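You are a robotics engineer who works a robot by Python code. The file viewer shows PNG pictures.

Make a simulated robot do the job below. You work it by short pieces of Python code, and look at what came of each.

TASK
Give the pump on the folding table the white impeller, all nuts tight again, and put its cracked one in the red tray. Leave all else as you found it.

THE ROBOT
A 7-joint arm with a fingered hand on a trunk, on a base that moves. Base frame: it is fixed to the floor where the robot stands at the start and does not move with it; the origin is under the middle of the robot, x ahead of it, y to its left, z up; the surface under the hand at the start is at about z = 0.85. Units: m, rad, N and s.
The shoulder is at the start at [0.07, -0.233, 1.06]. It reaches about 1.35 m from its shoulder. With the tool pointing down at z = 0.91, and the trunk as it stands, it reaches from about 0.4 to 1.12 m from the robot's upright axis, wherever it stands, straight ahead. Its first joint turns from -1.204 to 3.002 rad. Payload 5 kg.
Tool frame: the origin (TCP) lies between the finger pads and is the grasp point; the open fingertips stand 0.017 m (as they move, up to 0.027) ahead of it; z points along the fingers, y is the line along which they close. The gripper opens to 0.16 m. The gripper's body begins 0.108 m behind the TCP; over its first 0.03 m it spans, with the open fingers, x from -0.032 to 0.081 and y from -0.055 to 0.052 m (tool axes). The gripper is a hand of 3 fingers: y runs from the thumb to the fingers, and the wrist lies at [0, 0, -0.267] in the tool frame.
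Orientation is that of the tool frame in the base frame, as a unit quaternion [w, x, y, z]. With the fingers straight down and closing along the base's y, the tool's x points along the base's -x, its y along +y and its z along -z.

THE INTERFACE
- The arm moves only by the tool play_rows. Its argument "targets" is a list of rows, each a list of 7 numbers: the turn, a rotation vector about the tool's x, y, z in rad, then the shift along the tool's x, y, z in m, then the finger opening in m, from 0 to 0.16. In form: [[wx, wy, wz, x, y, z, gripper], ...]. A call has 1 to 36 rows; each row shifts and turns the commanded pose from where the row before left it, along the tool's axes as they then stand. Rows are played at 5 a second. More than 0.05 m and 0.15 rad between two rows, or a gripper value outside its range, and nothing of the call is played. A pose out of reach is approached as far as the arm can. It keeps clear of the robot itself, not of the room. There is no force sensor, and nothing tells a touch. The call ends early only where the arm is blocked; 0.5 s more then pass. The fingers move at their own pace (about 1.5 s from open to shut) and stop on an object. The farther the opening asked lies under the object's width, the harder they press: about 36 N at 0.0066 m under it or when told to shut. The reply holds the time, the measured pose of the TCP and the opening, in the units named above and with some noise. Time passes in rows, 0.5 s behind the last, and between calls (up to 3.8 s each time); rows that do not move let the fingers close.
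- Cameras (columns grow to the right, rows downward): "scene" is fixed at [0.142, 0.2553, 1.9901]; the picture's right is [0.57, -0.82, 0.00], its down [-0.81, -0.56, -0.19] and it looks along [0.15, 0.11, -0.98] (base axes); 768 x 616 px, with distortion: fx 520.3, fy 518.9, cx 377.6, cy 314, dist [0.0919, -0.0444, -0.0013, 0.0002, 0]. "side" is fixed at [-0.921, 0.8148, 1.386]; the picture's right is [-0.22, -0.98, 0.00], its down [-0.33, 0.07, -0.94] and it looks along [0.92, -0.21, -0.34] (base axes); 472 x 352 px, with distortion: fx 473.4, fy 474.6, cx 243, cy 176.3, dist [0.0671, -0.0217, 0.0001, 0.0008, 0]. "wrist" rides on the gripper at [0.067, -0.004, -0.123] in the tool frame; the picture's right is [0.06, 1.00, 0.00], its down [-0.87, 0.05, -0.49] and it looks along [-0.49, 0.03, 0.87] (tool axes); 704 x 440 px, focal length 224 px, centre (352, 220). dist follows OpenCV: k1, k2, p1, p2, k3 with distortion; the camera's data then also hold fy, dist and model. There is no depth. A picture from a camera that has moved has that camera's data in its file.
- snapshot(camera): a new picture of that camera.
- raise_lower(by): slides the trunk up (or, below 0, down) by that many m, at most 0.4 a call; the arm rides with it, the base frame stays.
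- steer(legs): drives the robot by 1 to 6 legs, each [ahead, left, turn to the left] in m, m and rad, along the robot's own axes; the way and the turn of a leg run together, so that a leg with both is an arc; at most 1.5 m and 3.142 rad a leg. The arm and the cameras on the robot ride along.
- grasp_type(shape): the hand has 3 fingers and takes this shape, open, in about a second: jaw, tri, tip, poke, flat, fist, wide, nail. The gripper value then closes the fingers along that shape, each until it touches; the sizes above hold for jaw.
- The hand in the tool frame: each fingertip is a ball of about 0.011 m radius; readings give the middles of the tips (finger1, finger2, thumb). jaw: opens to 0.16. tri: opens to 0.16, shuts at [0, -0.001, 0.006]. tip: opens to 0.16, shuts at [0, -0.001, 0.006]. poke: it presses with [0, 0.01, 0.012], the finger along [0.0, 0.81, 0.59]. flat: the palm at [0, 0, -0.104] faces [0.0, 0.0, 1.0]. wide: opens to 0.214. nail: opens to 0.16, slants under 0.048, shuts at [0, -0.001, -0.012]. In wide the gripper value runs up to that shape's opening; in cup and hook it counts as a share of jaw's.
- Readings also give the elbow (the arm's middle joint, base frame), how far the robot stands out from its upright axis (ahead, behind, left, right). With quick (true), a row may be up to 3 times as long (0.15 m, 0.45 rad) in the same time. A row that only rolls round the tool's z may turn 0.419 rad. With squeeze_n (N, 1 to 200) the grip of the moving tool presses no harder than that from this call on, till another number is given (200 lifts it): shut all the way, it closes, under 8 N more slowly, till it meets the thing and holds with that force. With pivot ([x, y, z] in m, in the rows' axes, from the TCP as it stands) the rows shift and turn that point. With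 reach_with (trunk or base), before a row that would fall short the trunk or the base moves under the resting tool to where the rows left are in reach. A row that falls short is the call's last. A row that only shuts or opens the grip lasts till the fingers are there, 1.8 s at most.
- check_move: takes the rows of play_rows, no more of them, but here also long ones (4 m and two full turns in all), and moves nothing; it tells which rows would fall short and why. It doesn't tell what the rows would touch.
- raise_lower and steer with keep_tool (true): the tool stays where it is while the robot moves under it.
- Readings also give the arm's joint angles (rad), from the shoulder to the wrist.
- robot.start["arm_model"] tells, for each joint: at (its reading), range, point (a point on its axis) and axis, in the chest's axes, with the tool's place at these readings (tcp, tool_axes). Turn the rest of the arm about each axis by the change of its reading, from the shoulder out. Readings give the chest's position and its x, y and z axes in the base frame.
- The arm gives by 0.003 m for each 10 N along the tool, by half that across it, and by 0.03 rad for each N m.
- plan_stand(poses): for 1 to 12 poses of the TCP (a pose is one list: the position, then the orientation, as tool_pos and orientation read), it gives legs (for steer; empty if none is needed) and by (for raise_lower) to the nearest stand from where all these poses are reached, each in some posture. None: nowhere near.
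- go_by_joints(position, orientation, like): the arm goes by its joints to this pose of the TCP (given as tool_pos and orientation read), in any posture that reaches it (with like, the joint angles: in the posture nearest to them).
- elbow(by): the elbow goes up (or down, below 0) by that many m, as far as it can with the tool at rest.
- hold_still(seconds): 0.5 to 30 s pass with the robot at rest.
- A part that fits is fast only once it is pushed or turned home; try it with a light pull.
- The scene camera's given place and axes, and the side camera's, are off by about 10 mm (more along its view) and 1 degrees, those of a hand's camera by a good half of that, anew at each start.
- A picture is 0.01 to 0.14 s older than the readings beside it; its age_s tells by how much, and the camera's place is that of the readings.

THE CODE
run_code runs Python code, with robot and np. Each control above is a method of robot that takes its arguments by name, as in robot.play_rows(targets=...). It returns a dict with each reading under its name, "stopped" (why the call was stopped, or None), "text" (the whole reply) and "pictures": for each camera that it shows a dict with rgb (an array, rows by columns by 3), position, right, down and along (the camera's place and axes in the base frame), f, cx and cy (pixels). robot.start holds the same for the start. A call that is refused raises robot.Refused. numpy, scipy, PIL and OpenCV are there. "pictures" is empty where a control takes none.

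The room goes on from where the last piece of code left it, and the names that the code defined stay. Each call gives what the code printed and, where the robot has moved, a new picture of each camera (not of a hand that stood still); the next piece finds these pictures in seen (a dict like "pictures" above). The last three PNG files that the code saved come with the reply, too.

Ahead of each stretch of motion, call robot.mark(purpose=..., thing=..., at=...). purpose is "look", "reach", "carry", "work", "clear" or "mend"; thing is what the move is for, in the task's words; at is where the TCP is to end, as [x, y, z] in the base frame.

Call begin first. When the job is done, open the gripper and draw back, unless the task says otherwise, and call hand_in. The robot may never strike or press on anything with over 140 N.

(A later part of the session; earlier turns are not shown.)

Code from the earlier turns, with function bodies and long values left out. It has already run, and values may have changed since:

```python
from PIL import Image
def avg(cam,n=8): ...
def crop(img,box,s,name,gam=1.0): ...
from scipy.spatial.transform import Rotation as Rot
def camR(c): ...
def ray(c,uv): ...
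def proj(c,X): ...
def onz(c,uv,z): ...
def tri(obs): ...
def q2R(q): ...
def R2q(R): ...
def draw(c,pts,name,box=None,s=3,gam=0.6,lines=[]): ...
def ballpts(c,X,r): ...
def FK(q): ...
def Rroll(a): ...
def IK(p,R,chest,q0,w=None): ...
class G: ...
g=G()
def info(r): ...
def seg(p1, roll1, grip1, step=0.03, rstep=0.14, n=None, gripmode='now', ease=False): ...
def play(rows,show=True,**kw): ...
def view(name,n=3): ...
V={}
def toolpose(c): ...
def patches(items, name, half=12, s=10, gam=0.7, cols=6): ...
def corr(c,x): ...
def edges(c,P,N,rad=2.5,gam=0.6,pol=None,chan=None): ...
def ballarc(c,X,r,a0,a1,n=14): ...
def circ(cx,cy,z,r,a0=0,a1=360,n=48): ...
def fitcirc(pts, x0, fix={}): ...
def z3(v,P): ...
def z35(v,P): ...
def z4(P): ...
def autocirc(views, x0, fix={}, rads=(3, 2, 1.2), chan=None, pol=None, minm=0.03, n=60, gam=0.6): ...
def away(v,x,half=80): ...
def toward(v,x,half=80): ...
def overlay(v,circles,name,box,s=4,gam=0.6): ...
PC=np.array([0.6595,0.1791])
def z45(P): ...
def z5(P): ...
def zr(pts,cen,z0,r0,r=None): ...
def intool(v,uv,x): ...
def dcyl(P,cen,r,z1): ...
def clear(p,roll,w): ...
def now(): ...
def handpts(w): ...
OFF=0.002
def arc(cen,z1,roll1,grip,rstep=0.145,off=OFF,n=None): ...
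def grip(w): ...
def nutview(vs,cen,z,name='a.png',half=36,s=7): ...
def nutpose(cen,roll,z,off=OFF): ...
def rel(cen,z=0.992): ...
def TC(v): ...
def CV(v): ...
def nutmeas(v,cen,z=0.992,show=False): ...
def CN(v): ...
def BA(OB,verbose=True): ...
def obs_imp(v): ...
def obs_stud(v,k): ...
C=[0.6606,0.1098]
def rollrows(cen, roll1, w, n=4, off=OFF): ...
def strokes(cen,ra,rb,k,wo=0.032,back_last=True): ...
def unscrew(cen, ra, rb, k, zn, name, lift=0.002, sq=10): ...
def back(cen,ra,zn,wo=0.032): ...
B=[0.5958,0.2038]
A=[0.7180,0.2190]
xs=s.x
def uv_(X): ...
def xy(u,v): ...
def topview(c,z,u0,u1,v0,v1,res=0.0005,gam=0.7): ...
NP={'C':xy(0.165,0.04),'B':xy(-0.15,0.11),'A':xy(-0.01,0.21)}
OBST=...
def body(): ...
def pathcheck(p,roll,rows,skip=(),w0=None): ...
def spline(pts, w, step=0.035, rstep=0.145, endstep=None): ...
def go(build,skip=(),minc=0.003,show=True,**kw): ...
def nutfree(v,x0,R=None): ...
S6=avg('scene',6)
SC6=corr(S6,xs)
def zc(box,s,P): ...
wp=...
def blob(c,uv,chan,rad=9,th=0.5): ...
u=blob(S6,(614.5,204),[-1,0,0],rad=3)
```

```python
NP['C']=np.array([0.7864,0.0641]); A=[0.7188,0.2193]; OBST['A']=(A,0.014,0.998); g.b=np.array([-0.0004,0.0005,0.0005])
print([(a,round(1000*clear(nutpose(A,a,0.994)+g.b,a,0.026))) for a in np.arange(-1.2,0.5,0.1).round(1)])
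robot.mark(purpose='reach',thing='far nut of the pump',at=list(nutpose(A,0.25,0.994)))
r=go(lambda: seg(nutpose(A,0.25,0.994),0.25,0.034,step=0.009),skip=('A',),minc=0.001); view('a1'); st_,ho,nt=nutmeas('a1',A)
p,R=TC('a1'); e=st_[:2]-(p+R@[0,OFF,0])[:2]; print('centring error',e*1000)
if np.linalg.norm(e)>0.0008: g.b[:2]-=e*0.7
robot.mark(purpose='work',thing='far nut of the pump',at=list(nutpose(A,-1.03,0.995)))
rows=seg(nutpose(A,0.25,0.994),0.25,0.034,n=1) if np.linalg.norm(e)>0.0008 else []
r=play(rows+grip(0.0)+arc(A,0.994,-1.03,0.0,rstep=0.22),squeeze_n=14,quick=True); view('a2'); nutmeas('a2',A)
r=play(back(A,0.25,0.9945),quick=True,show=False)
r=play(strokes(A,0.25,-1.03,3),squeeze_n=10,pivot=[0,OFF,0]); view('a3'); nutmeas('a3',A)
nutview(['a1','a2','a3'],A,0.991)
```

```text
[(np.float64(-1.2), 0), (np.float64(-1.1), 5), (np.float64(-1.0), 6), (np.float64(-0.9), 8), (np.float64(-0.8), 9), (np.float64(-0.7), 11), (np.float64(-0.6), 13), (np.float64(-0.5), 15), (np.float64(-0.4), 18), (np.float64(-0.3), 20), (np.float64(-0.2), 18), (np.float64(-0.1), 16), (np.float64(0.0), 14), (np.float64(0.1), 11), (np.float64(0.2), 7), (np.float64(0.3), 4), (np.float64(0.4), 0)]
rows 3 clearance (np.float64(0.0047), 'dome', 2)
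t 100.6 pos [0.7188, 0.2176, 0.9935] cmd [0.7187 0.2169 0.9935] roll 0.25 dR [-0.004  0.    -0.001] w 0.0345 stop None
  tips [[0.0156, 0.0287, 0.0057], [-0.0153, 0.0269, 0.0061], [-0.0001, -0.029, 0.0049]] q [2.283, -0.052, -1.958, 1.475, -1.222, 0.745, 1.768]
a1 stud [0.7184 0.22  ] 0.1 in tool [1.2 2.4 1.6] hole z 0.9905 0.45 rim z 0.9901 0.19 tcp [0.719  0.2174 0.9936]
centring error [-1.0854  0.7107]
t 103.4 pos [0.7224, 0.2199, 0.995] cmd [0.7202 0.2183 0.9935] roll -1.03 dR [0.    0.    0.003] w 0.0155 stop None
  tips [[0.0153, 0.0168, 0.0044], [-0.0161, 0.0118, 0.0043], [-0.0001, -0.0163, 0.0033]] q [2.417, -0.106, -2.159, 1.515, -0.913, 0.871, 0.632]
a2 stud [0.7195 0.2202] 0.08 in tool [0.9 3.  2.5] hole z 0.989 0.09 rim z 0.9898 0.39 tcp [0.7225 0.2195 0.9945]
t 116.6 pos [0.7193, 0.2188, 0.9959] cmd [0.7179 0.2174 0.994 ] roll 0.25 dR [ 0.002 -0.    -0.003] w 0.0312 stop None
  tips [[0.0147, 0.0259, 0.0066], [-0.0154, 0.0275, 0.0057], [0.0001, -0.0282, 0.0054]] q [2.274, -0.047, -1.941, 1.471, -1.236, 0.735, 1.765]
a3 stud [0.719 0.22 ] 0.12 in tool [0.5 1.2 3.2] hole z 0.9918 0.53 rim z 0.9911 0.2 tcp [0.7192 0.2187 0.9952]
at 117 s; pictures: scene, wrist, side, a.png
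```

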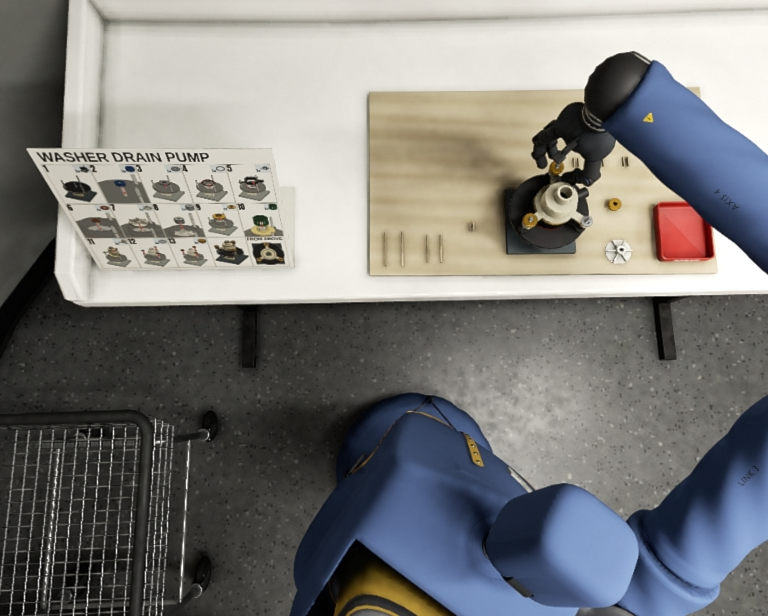

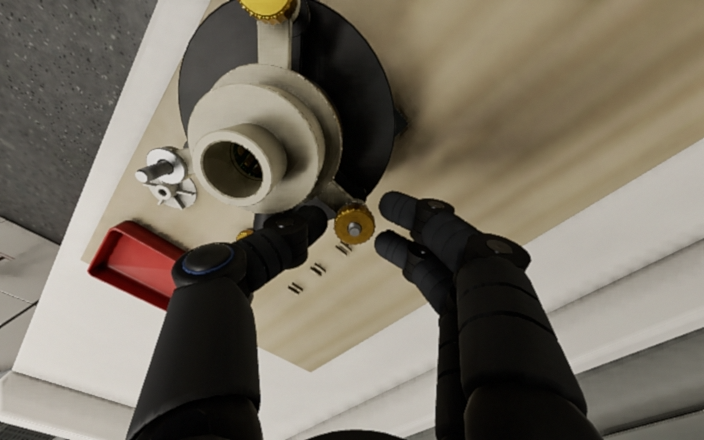

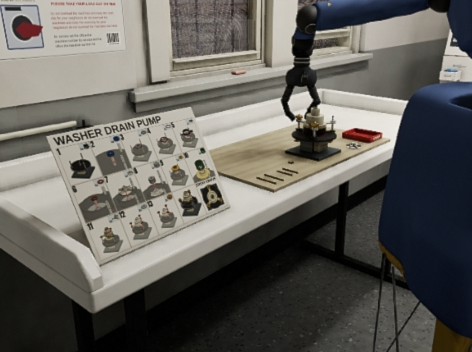

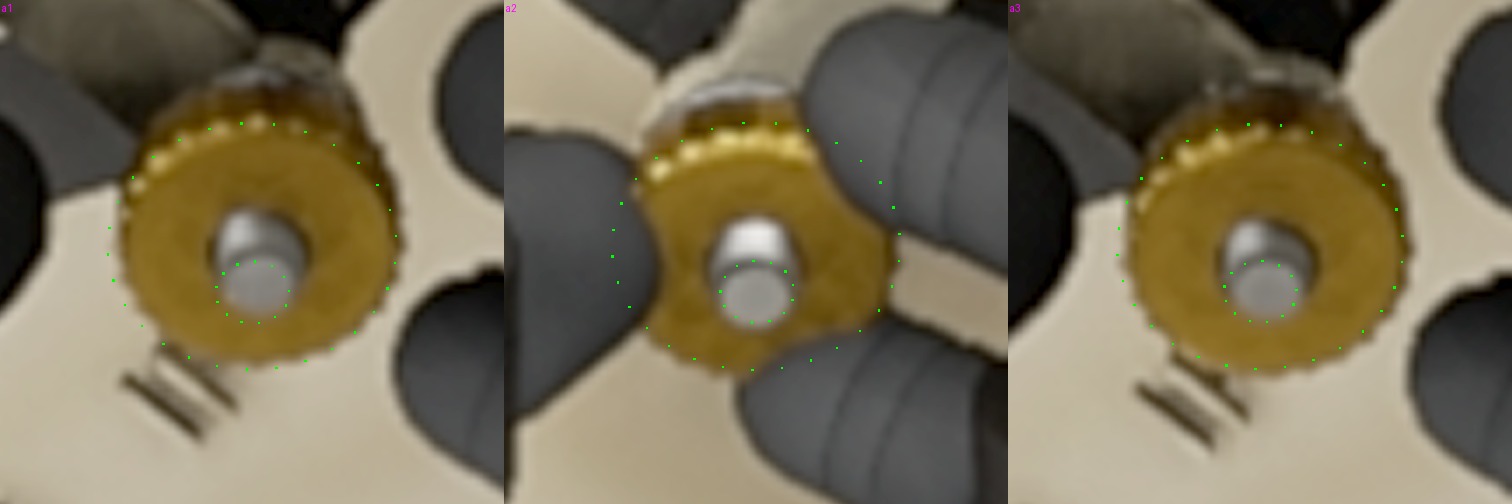

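```python
def run_strokes(cen,ra,rb,k,z0,dz,sq=10):
    # k full strokes (grip, turn, open, return); the TCP height follows by dz a stroke, changed during the return
    done=0
    while done<k:
        m=min(3,k-done); rows=[]
        for i in range(m):
            rows+=grip(0.0)+arc(cen,g.p[2]+g.b[2],rb,0.0,rstep=0.33)+grip(0.032)+arc(cen,z0+dz*(done+i+1),ra,0.032,rstep=0.33)
        r=play(rows,squeeze_n=sq,quick=True,show=False); done+=m
        if r['stopped']: raise RuntimeError('stopped')
    return r
# arc() takes true heights; start from the commanded one
def arc(cen,z1,roll1,grip,rstep=0.145,off=OFF,n=None):
    r0=g.roll; z0=g.p[2]+g.b[2]; n=n or int(np.ceil(abs(roll1-r0)/rstep-1e-9)); rows=[]
    for i in range(1,n+1):
        a=r0+(roll1-r0)*i/n; rows+=seg(nutpose(cen,a,z0+(z1-z0)*i/n,off),a,grip,n=1)
    return rows
g.b=np.array([0.0008,0.0008,0.001])
r=run_strokes(A,0.25,-1.03,12,0.9945,0.00022); view('a4'); nutmeas('a4',A,0.994)
r=play(grip(0.0)+arc(A,g.p[2]+g.b[2]+0.004,-1.03,0.0,rstep=0.33),squeeze_n=10,quick=True); view('a5'); nutmeas('a5',A,0.995)
nutview(['a4','a5'],A,0.994)
```

```text
a4 stud [0.7189 0.2193] 0.1 in tool [-0.3  1.6  4.5] hole z 0.9943 0.51 rim z 0.993 0.2 tcp [0.7182 0.2178 0.9985]
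t 160.5 pos [0.7196, 0.2185, 1.0037] cmd [0.7197 0.2175 1.0001] roll -1.03 dR [0.002 0.001 0.001] w 0.0181 stop None
  tips [[0.0147, 0.018, 0.0063], [-0.0152, 0.0181, 0.0059], [0.0008, -0.021, 0.0039]] q [2.419, -0.103, -2.143, 1.506, -0.942, 0.88, 0.614]
a5 stud [0.7187 0.2196] 0.37 in tool [-0.6  1.6  8.4] hole z 0.9986 0.22 rim z 0.9978 0.4 tcp [0.7198 0.2182 1.0034]
at 161 s; pictures: scene, wrist, side, a.png
```

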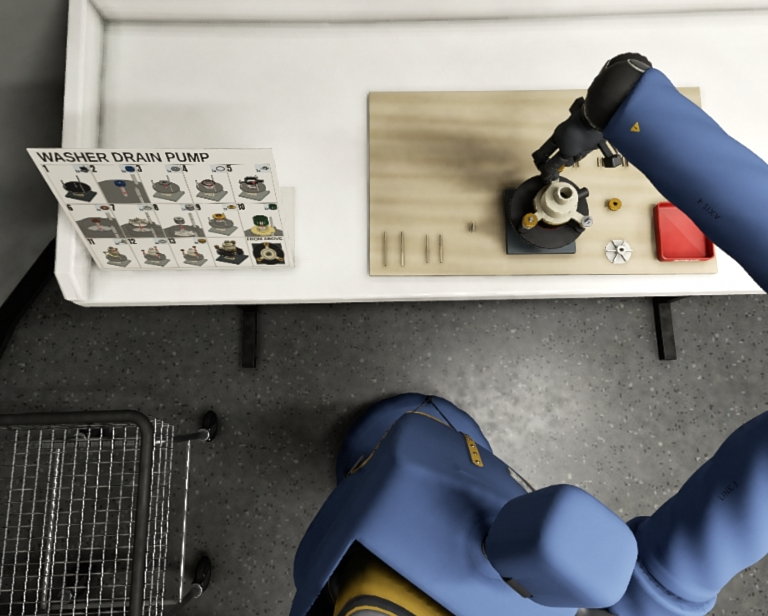

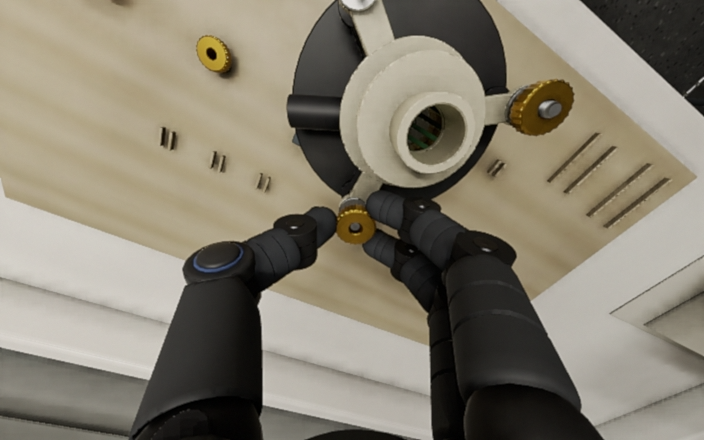

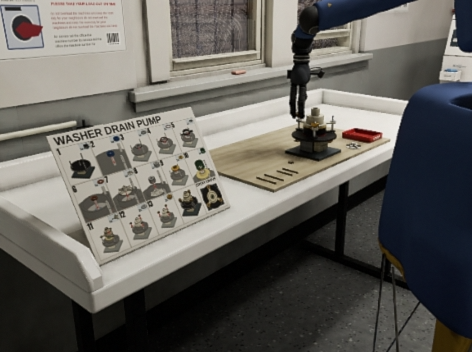

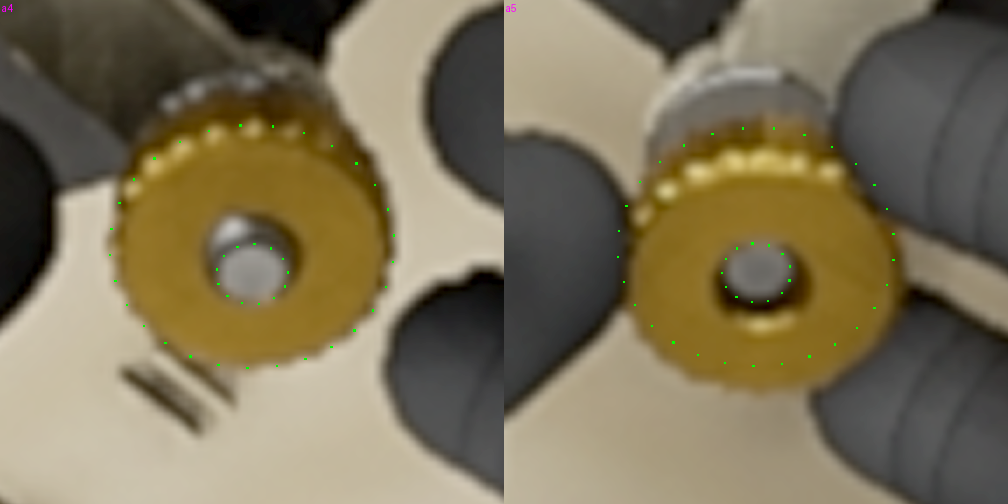

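```python
NP['A']=xy(-0.02,0.20)
robot.mark(purpose='carry',thing='far nut of the pump',at=list(nutpose(NP['A'],-0.6,0.879)))
p0_=g.p.copy()
r=go(lambda: seg(p0_+[0,0,0.021],g.roll,0.0,step=0.007)+spline([(p0_+[0,0,0.034],-1.03),(np.r_[xy(-0.015,0.17),1.025],-0.8),(nutpose(NP['A'],-0.6,0.96),-0.6),(nutpose(NP['A'],-0.6,0.892),-0.6)],0.0,step=0.03)+seg(nutpose(NP['A'],-0.6,0.879),-0.6,0.0,step=0.005),skip=('A',)); view('a6')
robot.mark(purpose='clear',thing='far nut of the pump',at=list(g.p+[0,0,0.03]))
r=play(grip(0.032)); view('a7')
B=[0.5962,0.2037]; OBST['B']=(B,0.014,0.998)
robot.mark(purpose='reach',thing='left nut of the pump',at=list(nutpose(B,0.78,0.994)))
r=go(lambda: spline([(g.p+[0,0,0.05],-0.58),(np.r_[xy(-0.07,0.16),1.0],-0.2),(np.r_[xy(-0.10,0.04),1.045],0.45),(nutpose(B,0.7,1.04),0.7),(nutpose(B,0.78,1.018),0.78)],0.034,rstep=0.2),quick=True); view('b0')
nutmeas('b0',B)
patches([(V[v],(357,228),v) for v in ('a6','a7','b0')],'b.png',half=40,s=5)
```

```text
rows 15 clearance (np.float64(0.007), 'dome', 0)
t 164.3 pos [0.813, 0.3076, 0.8802] cmd [0.8137 0.306  0.878 ] roll -0.6 dR [ 0.001 -0.002 -0.001] w 0.018 stop None
  tips [[0.0147, 0.018, 0.0063], [-0.0152, 0.0181, 0.0059], [0.0008, -0.021, 0.0039]] q [2.143, -0.302, -2.178, 1.119, -1.072, 0.817, 0.862]
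t 165.8 pos [0.8136, 0.3058, 0.8804] cmd [0.8137 0.306  0.878 ] roll -0.6 dR [ 0.001 -0.002 -0.001] w 0.0322 stop None
  tips [[0.0153, 0.0234, 0.0049], [-0.0149, 0.0245, 0.0049], [0.0003, -0.0257, 0.0036]] q [2.142, -0.3, -2.178, 1.119, -1.07, 0.815, 0.862]
rows 11 clearance (np.float64(0.0073), 'dome', 10)
t 169.1 pos [0.5958, 0.2038, 1.0185] cmd [0.594  0.2015 1.017 ] roll 0.78 dR [ 0.003  0.001 -0.004] w 0.0324 stop None
  tips [[0.0151, 0.0275, 0.0067], [-0.0152, 0.0269, 0.007], [-0.0003, -0.0291, 0.0052]] q [2.323, 0.045, -1.778, 1.754, -1.248, 0.703, 2.529]
b0 stud [0.5952 0.2048] 0.07 in tool [ 1.3  0.4 26.2] hole z 0.9935 0.28 rim z 0.991 0.48 tcp [0.5959 0.2036 1.0182]
at 169 s; pictures: scene, wrist, side, b.png
```

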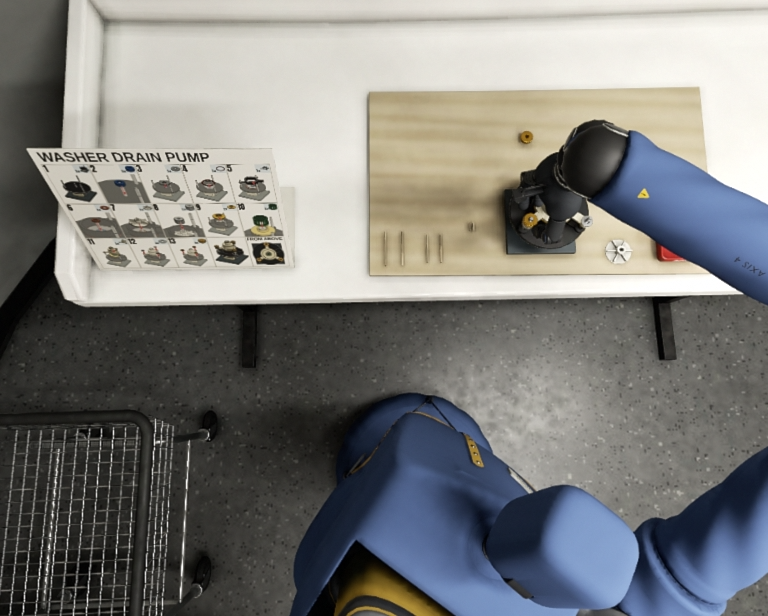

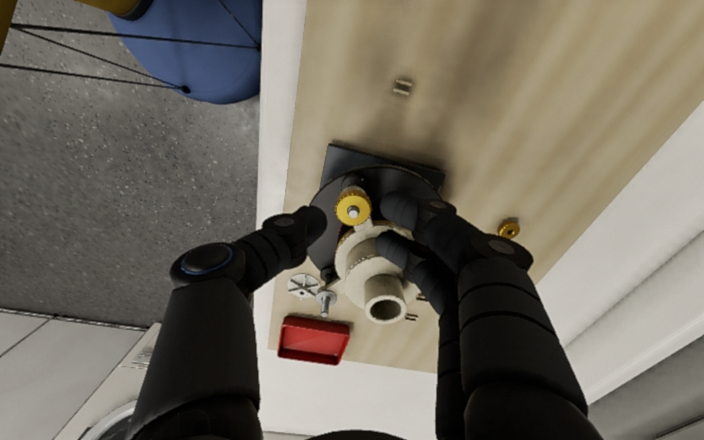

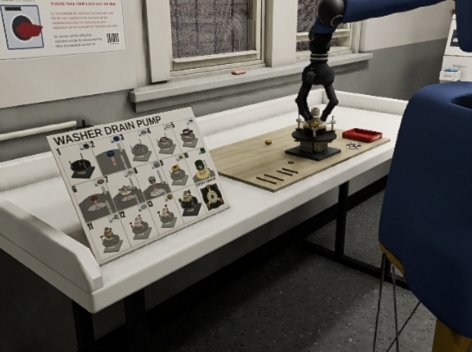

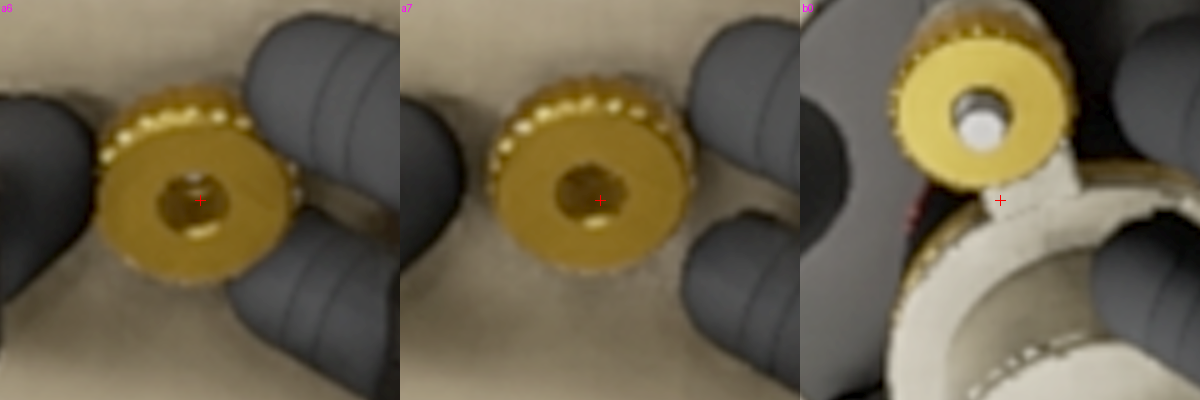

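```python
B=[0.5957,0.2042]; OBST['B']=(B,0.014,0.998); g.b=np.array([0.0012,0.0015,0.001])
robot.mark(purpose='reach',thing='left nut of the pump',at=list(nutpose(B,0.78,0.993)))
r=go(lambda: seg(nutpose(B,0.78,0.993),0.78,0.034,step=0.009),skip=('B',),minc=0.001); view('b1'); st_,ho,nt=nutmeas('b1',B)
p,R=TC('b1'); e=st_[:2]-(p+R@[0,OFF,0])[:2]; print('centring error',e*1000)
fix=np.linalg.norm(e)>0.001
if fix: g.b[:2]-=e*0.6
robot.mark(purpose='work',thing='left nut of the pump',at=list(nutpose(B,-0.5,0.995)))
rows=seg(nutpose(B,0.78,0.993),0.78,0.034,n=1) if fix else []
r=play(rows+grip(0.0)+arc(B,0.993,-0.5,0.0,rstep=0.22),squeeze_n=12,quick=True); view('b2'); nutmeas('b2',B)
r=play(back(B,0.78,0.9935),quick=True,show=False)
r=run_strokes(B,0.78,-0.5,3,0.9935,0.00025); view('b3'); nutmeas('b3',B)
nutview(['b1','b2','b3'],B,0.991)
```

```text
rows 3 clearance (np.float64(0.0038), 'flange', 2)
t 170.2 pos [0.5944, 0.2029, 0.9945] cmd [0.5931 0.2013 0.992 ] roll 0.78 dR [ 0.003  0.001 -0.004] w 0.0324 stop None
  tips [[0.0151, 0.0275, 0.0067], [-0.0152, 0.0269, 0.007], [-0.0003, -0.0291, 0.0052]] q [2.299, 0.045, -1.785, 1.784, -1.227, 0.668, 2.559]
b1 stud [0.5959 0.2048] 0.14 in tool [-0.4  2.5  3.1] hole z 0.9928 0.23 rim z 0.9909 0.35 tcp [0.5939 0.2032 0.9951]
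centring error [0.6207 0.1126]
t 172.9 pos [0.5957, 0.2023, 0.9946] cmd [0.5955 0.2009 0.992 ] roll -0.5 dR [-0.003  0.003  0.003] w 0.0129 stop None
  tips [[0.0148, 0.0143, 0.0046], [-0.0151, 0.0178, 0.0063], [-0.0003, -0.0175, 0.0032]] q [2.412, 0.019, -1.927, 1.799, -1.033, 0.742, 1.33]
b2 stud [0.5957 0.2051] 0.12 in tool [-1.4  2.7  1.8] hole z 0.9894 0.34 rim z 0.9897 0.27 tcp [0.5957 0.202  0.9939]
b3 stud [0.5946 0.205 ] 0.1 in tool [1.1 2.5 3.7] hole z 0.9937 0.17 rim z 0.9924 0.63 tcp [0.5936 0.2024 0.9957]
at 185 s; pictures: scene, wrist, side, a.png
```

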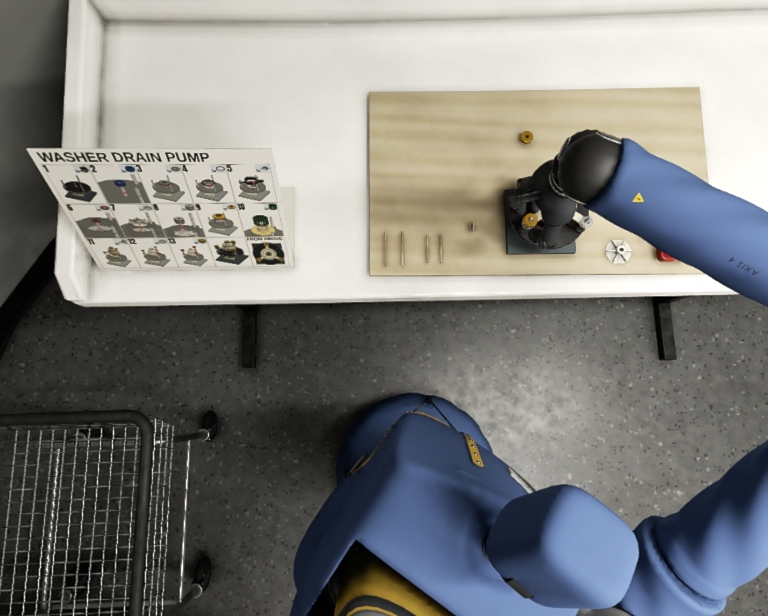

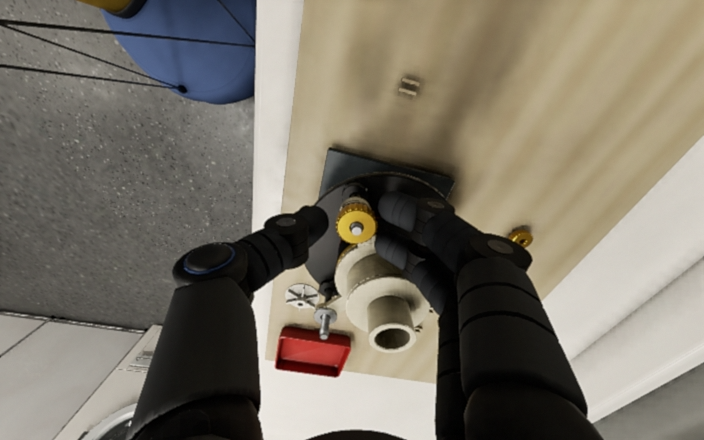

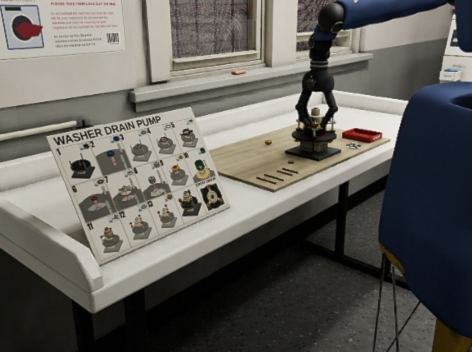

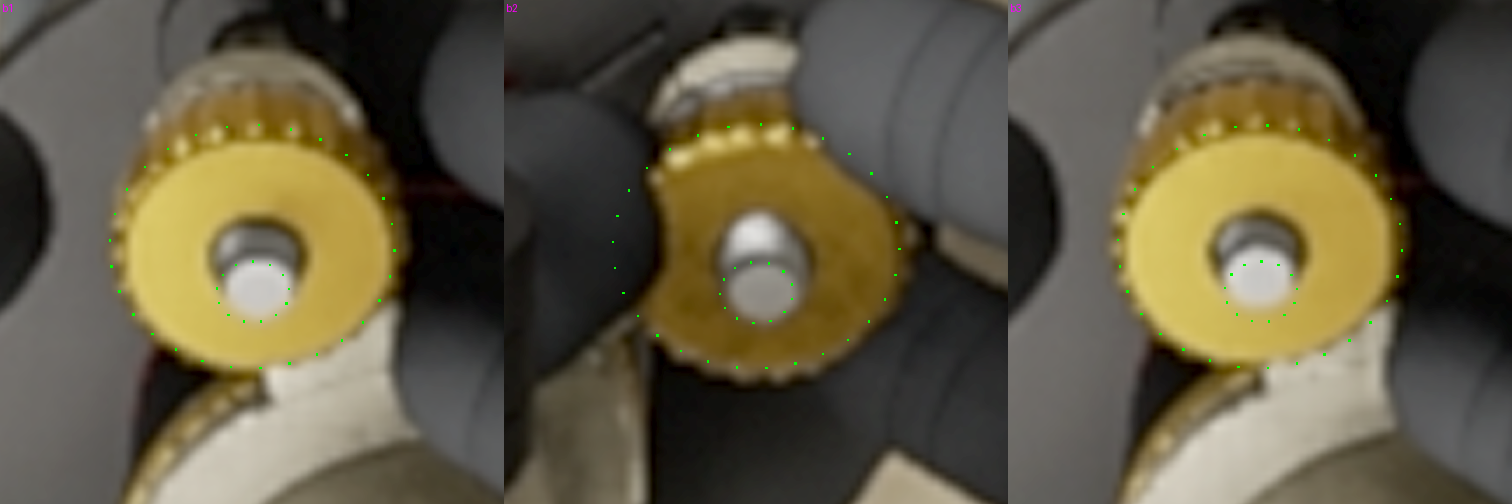

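```python
g.b=np.array([0.001,0.001,0.002])
r=run_strokes(B,0.78,-0.5,11,0.9952,0.00024); view('b4'); nutmeas('b4',B,0.994)
r=play(grip(0.0)+arc(B,g.p[2]+g.b[2]+0.004,-0.5,0.0,rstep=0.33),squeeze_n=10,quick=True); view('b5'); nutmeas('b5',B,0.995)
nutview(['b4','b5'],B,0.994)
```

```text
b4 stud [0.5955 0.2047] 0.09 in tool [0.4 1.7 7.1] hole z 0.9957 0.26 rim z 0.9943 0.68 tcp [0.5946 0.2032 1.0011]
t 225.6 pos [0.5953, 0.2011, 1.0047] cmd [0.5957 0.2014 0.9998] roll -0.5 dR [-0.     0.002  0.004] w 0.0171 stop None
  tips [[0.0152, 0.0186, 0.0056], [-0.0149, 0.0187, 0.0055], [-0.0002, -0.0214, 0.0048]] q [2.424, 0.021, -1.927, 1.791, -1.033, 0.759, 1.321]
b5 stud [0.5952 0.2036] 0.2 in tool [-0.8  2.2  9.2] hole z 0.9982 0.19 rim z 0.9964 0.27 tcp [0.5956 0.2014 1.0042]
at 226 s; pictures: scene, wrist, side, a.png
```

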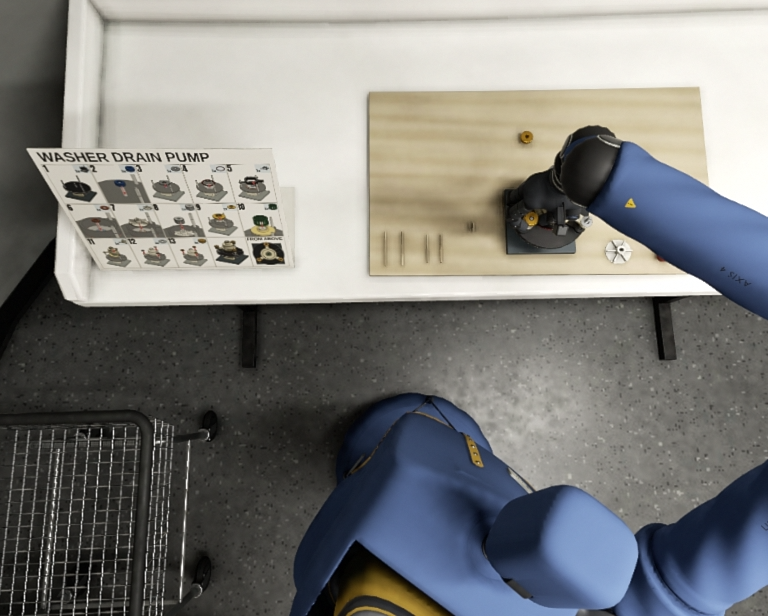

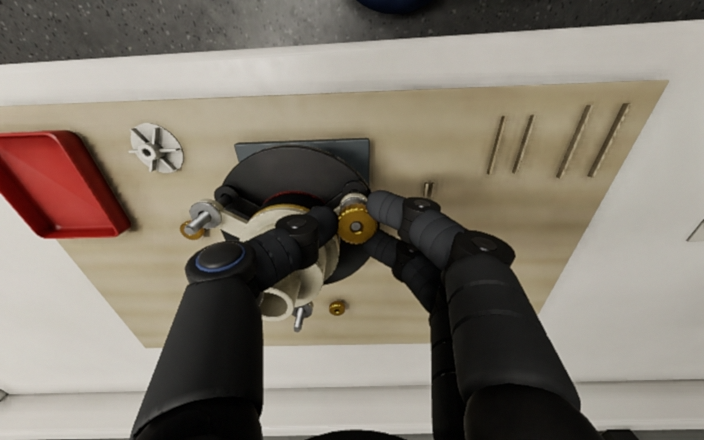

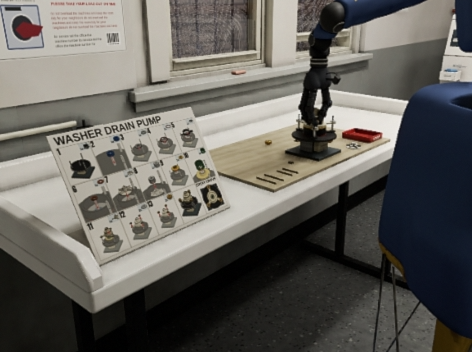

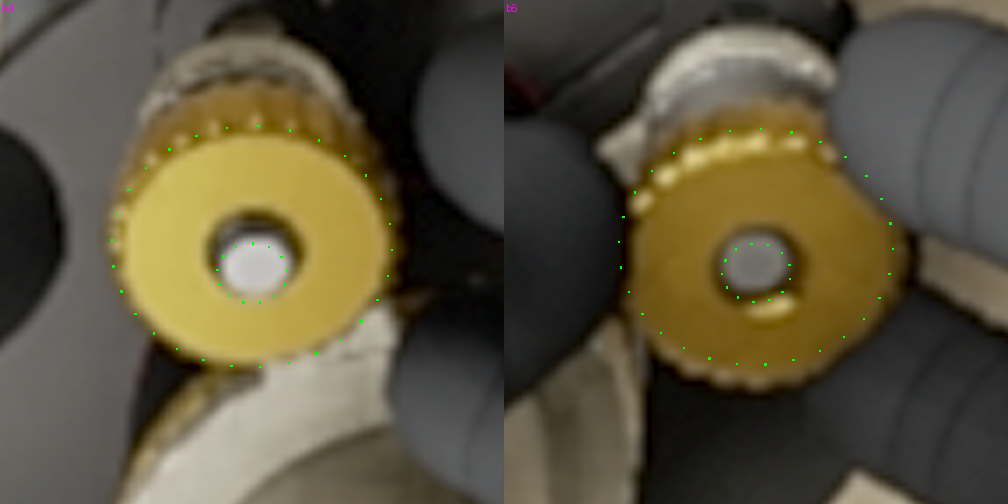

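```python
NP['B']=xy(-0.115,0.135); g.b=np.array([0.0005,0.001,0.0018])
robot.mark(purpose='carry',thing='left nut of the pump',at=list(nutpose(NP['B'],-0.5,0.880)))
p0_=g.p.copy()
r=go(lambda: seg(p0_+[0,0,0.021],g.roll,0.0,step=0.007)+spline([(p0_+[0,0,0.034],-0.5),(np.r_[xy(-0.115,0.04),1.035],-0.5),(nutpose(NP['B'],-0.5,1.0),-0.5),(nutpose(NP['B'],-0.5,0.892),-0.5)],0.0,step=0.03)+seg(nutpose(NP['B'],-0.5,0.8803),-0.5,0.0,step=0.005),skip=('B',)); view('b6')
robot.mark(purpose='clear',thing='left nut of the pump',at=list(g.p+[0,0,0.03]))
r=play(grip(0.034)); view('b7')
for k,cen in (('A',A),('B',B),('C',C)): OBST[k]=(cen,0.004,0.998); OBST['l'+k]=(cen,0.0115,0.978)
robot.mark(purpose='reach',thing='cover of the pump',at=list(nutpose(PC,-0.52,0.996)))
r=go(lambda: seg(g.p+[0,0,0.025],g.roll,0.034,n=1)+spline([(g.p+[0,0,0.10],-0.5),(np.r_[xy(-0.06,0.08),1.065],-0.52),(nutpose(PC,-0.52,1.07),-0.52),(nutpose(PC,-0.52,1.04),-0.52)],0.082)); view('k0')
patches([(V[v],(357,228),v) for v in ('b6','b7')],'b.png',half=40,s=5)
overlay('k0',[[*PC,1.002,0.032],[*PC,1.031,0.0157],[*PC,1.031,0.0117],[*PC,0.974,0.041],[*B,0.978,0.011],[*C,0.978,0.011],[*A,0.978,0.011],[*B,0.9975,0.0033],[*C,0.9975,0.0033],[*A,0.9975,0.0033]],'a.png',(240,110,470,310),5)
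```

```text
rows 17 clearance (np.float64(0.0082), 'dome', 0)
t 229.8 pos [0.7083, 0.3487, 0.8838] cmd [0.7065 0.3475 0.8785] roll -0.5 dR [-0.002  0.001 -0.001] w 0.017 stop None
  tips [[0.0152, 0.0186, 0.0056], [-0.0149, 0.0187, 0.0055], [-0.0002, -0.0214, 0.0048]] q [2.204, -0.295, -2.056, 1.333, -1.035, 0.738, 1.182]
t 231.0 pos [0.7079, 0.3491, 0.8836] cmd [0.7065 0.3475 0.8785] roll -0.5 dR [-0.002  0.001 -0.001] w 0.0315 stop None
  tips [[0.0149, 0.0276, 0.0075], [-0.0151, 0.0264, 0.0063], [-0.0003, -0.0279, 0.0052]] q [2.204, -0.295, -2.056, 1.333, -1.035, 0.738, 1.182]
rows 10 clearance (np.float64(0.0256), 'spout', 9)
t 234.0 pos [0.6616, 0.1786, 1.0435] cmd [0.66   0.1764 1.0382] roll -0.52 dR [ 0.     0.006 -0.004] w 0.0816 stop None
  tips [[0.0155, 0.0517, 0.0061], [-0.0146, 0.0508, 0.006], [0.0007, -0.0515, 0.0052]] q [2.431, 0.03, -1.983, 1.649, -1.115, 0.829, 1.115]
at 234 s; pictures: scene, wrist, side, b.png, a.png
```

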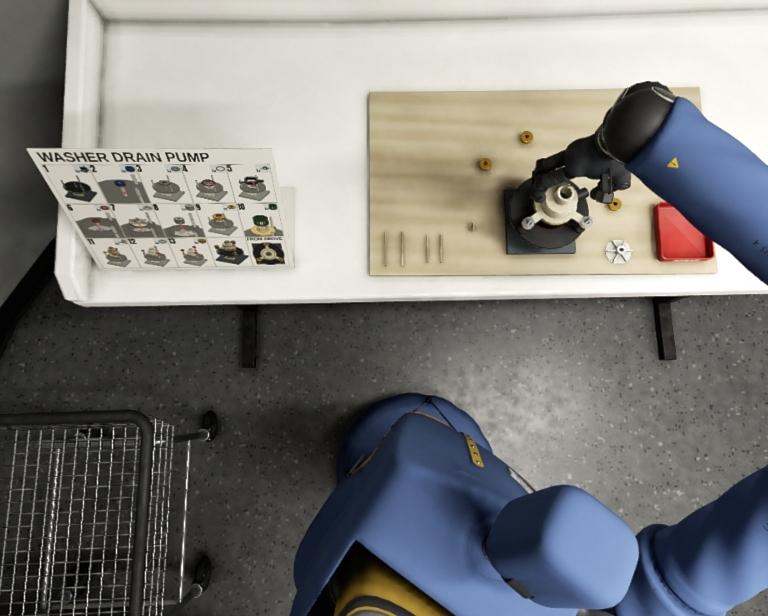

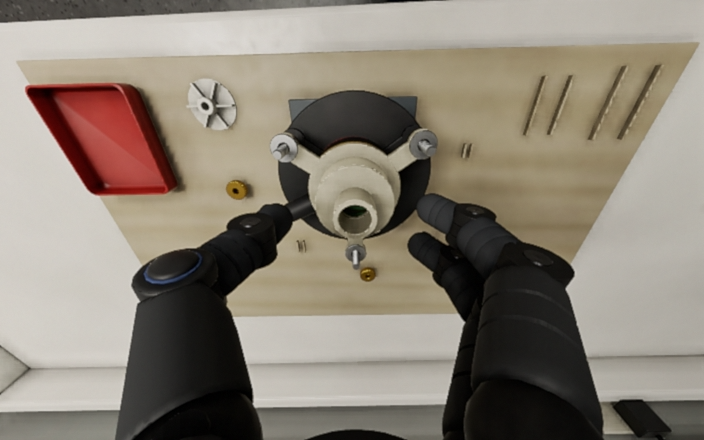

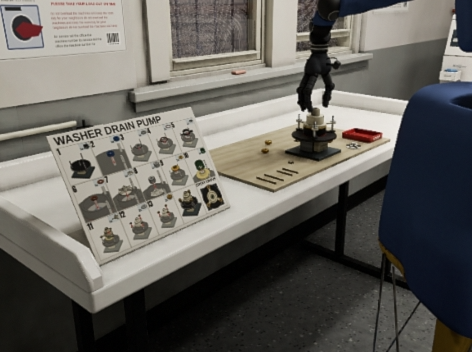

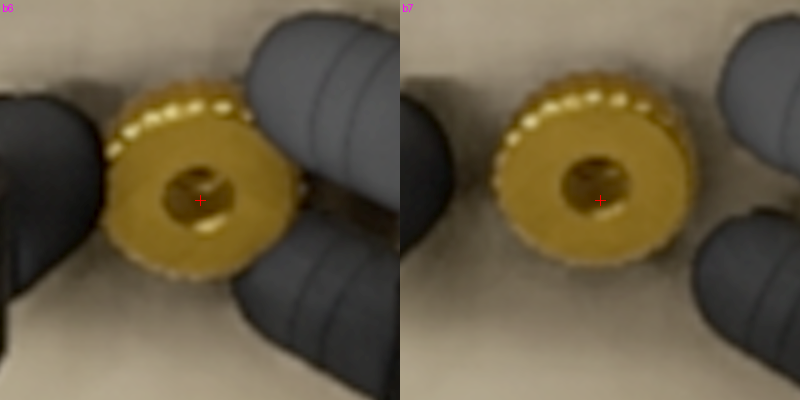

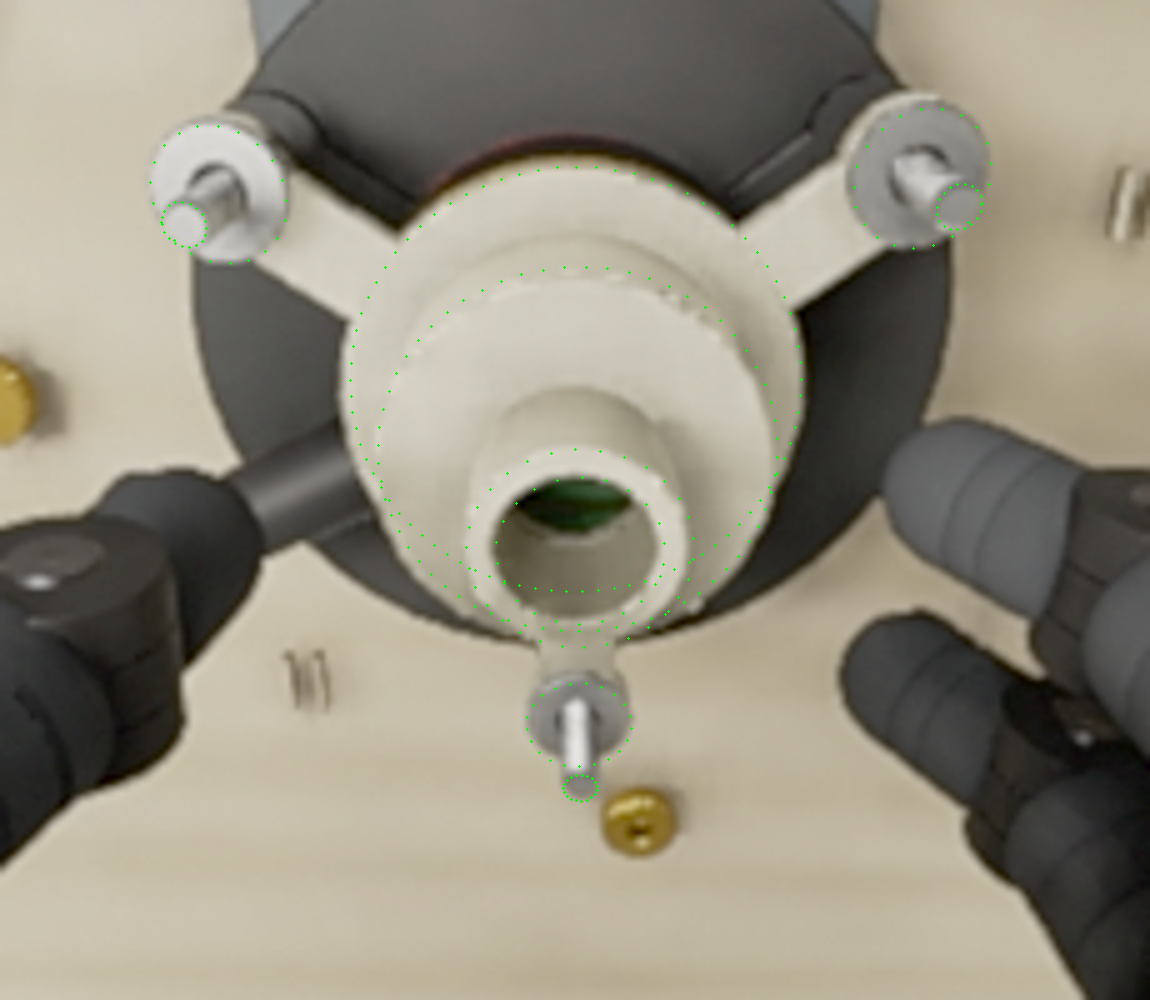

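```python
def rebias(v,k=1.0):
    p,R=TC(v); g.b=g.b+k*((p-g.p)-g.b); print('bias mm',(g.b*1000).round(1),'tilt',Rot.from_matrix(R@g.R.T).as_rotvec().round(4))
print([round(l['tool_pos'][2],4) for l in g.log[-3:]],[l['chest position'] for l in g.log[-3:]],g.log[-1]['trunk travel left (down, up)'])
rebias('k0',0.9); OBST['dome']=(PC,0.032,1.005)
r=go(lambda: seg(nutpose(PC,-0.52,0.999,0.001),-0.52,0.078,step=0.012),minc=0.001); view('k1',5); rebias('k1',0.5)
def studs_in(v):
    c=CV(v); out={}
    for k,cen in (('A',A),('B',B),('C',C)):
        x,e,n=autocirc([(c,0,360)],[*cen,0.978,0.011],fix={2:0.978,3:0.011},n=60); out[k]=x; print(v,k,'washer',x[:2],e,n)
    return out
w=studs_in('k1')
overlay('k1',[[*PC,1.005,0.032],[*PC,1.031,0.0157],[*PC,1.031,0.0117],[*PC,0.974,0.041]]+list(w.values())+[[*B,0.9975,0.0033],[*C,0.9975,0.0033],[*A,0.9975,0.0033]],'a.png',(220,120,490,340),4.5)
```

```text
[0.8838, 0.8836, 1.0435] [[0.0041, 0.0, 1.0594], [0.004, 0.0001, 1.0594], [0.0044, -0.0021, 1.0594]] [-0.45, 0.49]
bias mm [1.3 1.1 4.6] tilt [-0.0001  0.0059 -0.0045]
rows 4 clearance (np.float64(0.0079), 'dome', 2)
t 235.4 pos [0.6589, 0.1797, 0.9994] cmd [0.6587 0.1771 0.9944] roll -0.52 dR [ 0.001  0.004 -0.004] w 0.0775 stop None
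  tips [[0.0151, 0.0495, 0.0057], [-0.0151, 0.0495, 0.0061], [0.0006, -0.0513, 0.0048]] q [2.381, 0.031, -1.984, 1.696, -1.08, 0.757, 1.166]
bias mm [0.6 1.8 4.4] tilt [ 0.0002  0.0054 -0.0044]
k1 A washer [0.7179 0.2201] 0.66 49
k1 B washer [0.5951 0.204 ] 0.4 44
k1 C washer [0.6598 0.1102] 0.23 49
at 235 s; pictures: scene, wrist, side, a.png
```

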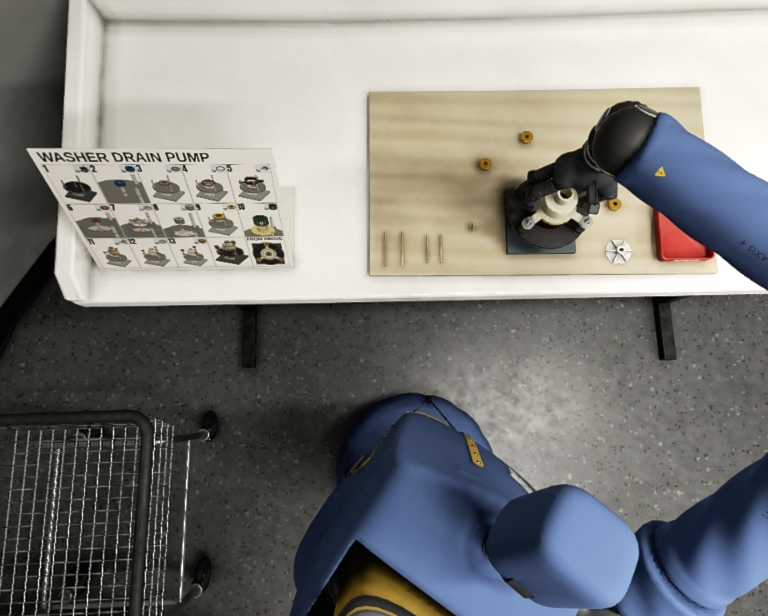

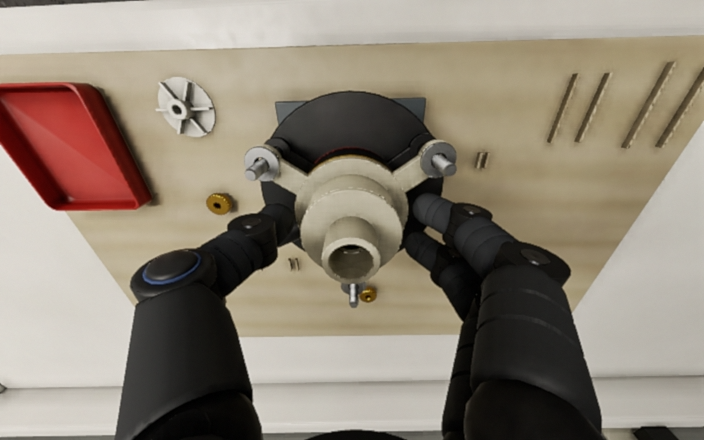

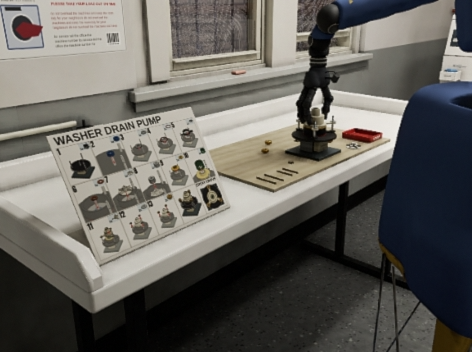

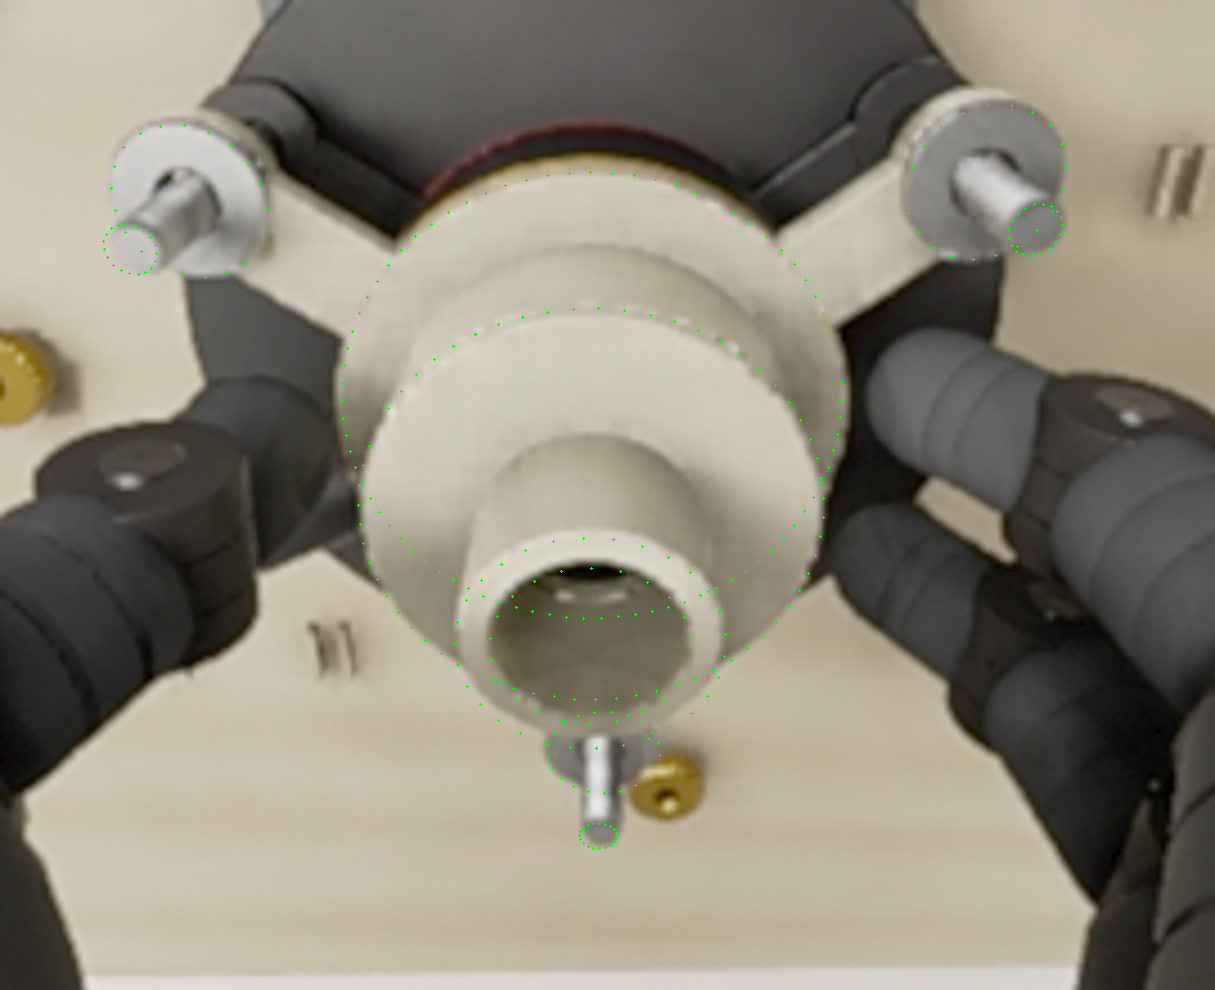

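```python
robot.mark(purpose='carry',thing='cover of the pump',at=list(np.r_[xy(-0.27,0.16),0.892]))
r=play(grip(0.0),squeeze_n=12); view('k2',5)
r=play(seg(g.p+[0,0,0.012],g.roll,0.0,step=0.003)); view('k3',5)
def pair(vs,box,s,name='a.png',gam=0.6):
    ims=[np.array(Image.fromarray((255*(V[v]['rgb']/255.)**gam).astype(np.uint8)).crop(box).resize((int((box[2]-box[0])*s),int((box[3]-box[1])*s)),Image.BICUBIC)) for v in vs]
    Image.fromarray(np.hstack(ims)).save(name)
pair(['k2','k3'],(230,120,480,320),3)
```

```text
t 236.9 pos [0.659, 0.1796, 0.9994] cmd [0.6587 0.1771 0.9944] roll -0.52 dR [ 0.     0.006 -0.004] w 0.0562 stop None
  tips [[0.0147, 0.0332, 0.0059], [-0.0142, 0.0384, 0.0058], [0.0003, -0.0429, 0.0054]] q [2.381, 0.031, -1.984, 1.696, -1.08, 0.757, 1.166]
t 238.0 pos [0.659, 0.178, 1.0102] cmd [0.6587 0.1771 1.0064] roll -0.52 dR [ 0.002  0.007 -0.004] w 0.0539 stop None
  tips [[0.0148, 0.0327, 0.0062], [-0.0157, 0.0376, 0.0059], [-0.0008, -0.0401, 0.005]] q [2.393, 0.033, -1.983, 1.684, -1.089, 0.775, 1.152]
at 238 s; pictures: scene, wrist, side, a.png
```

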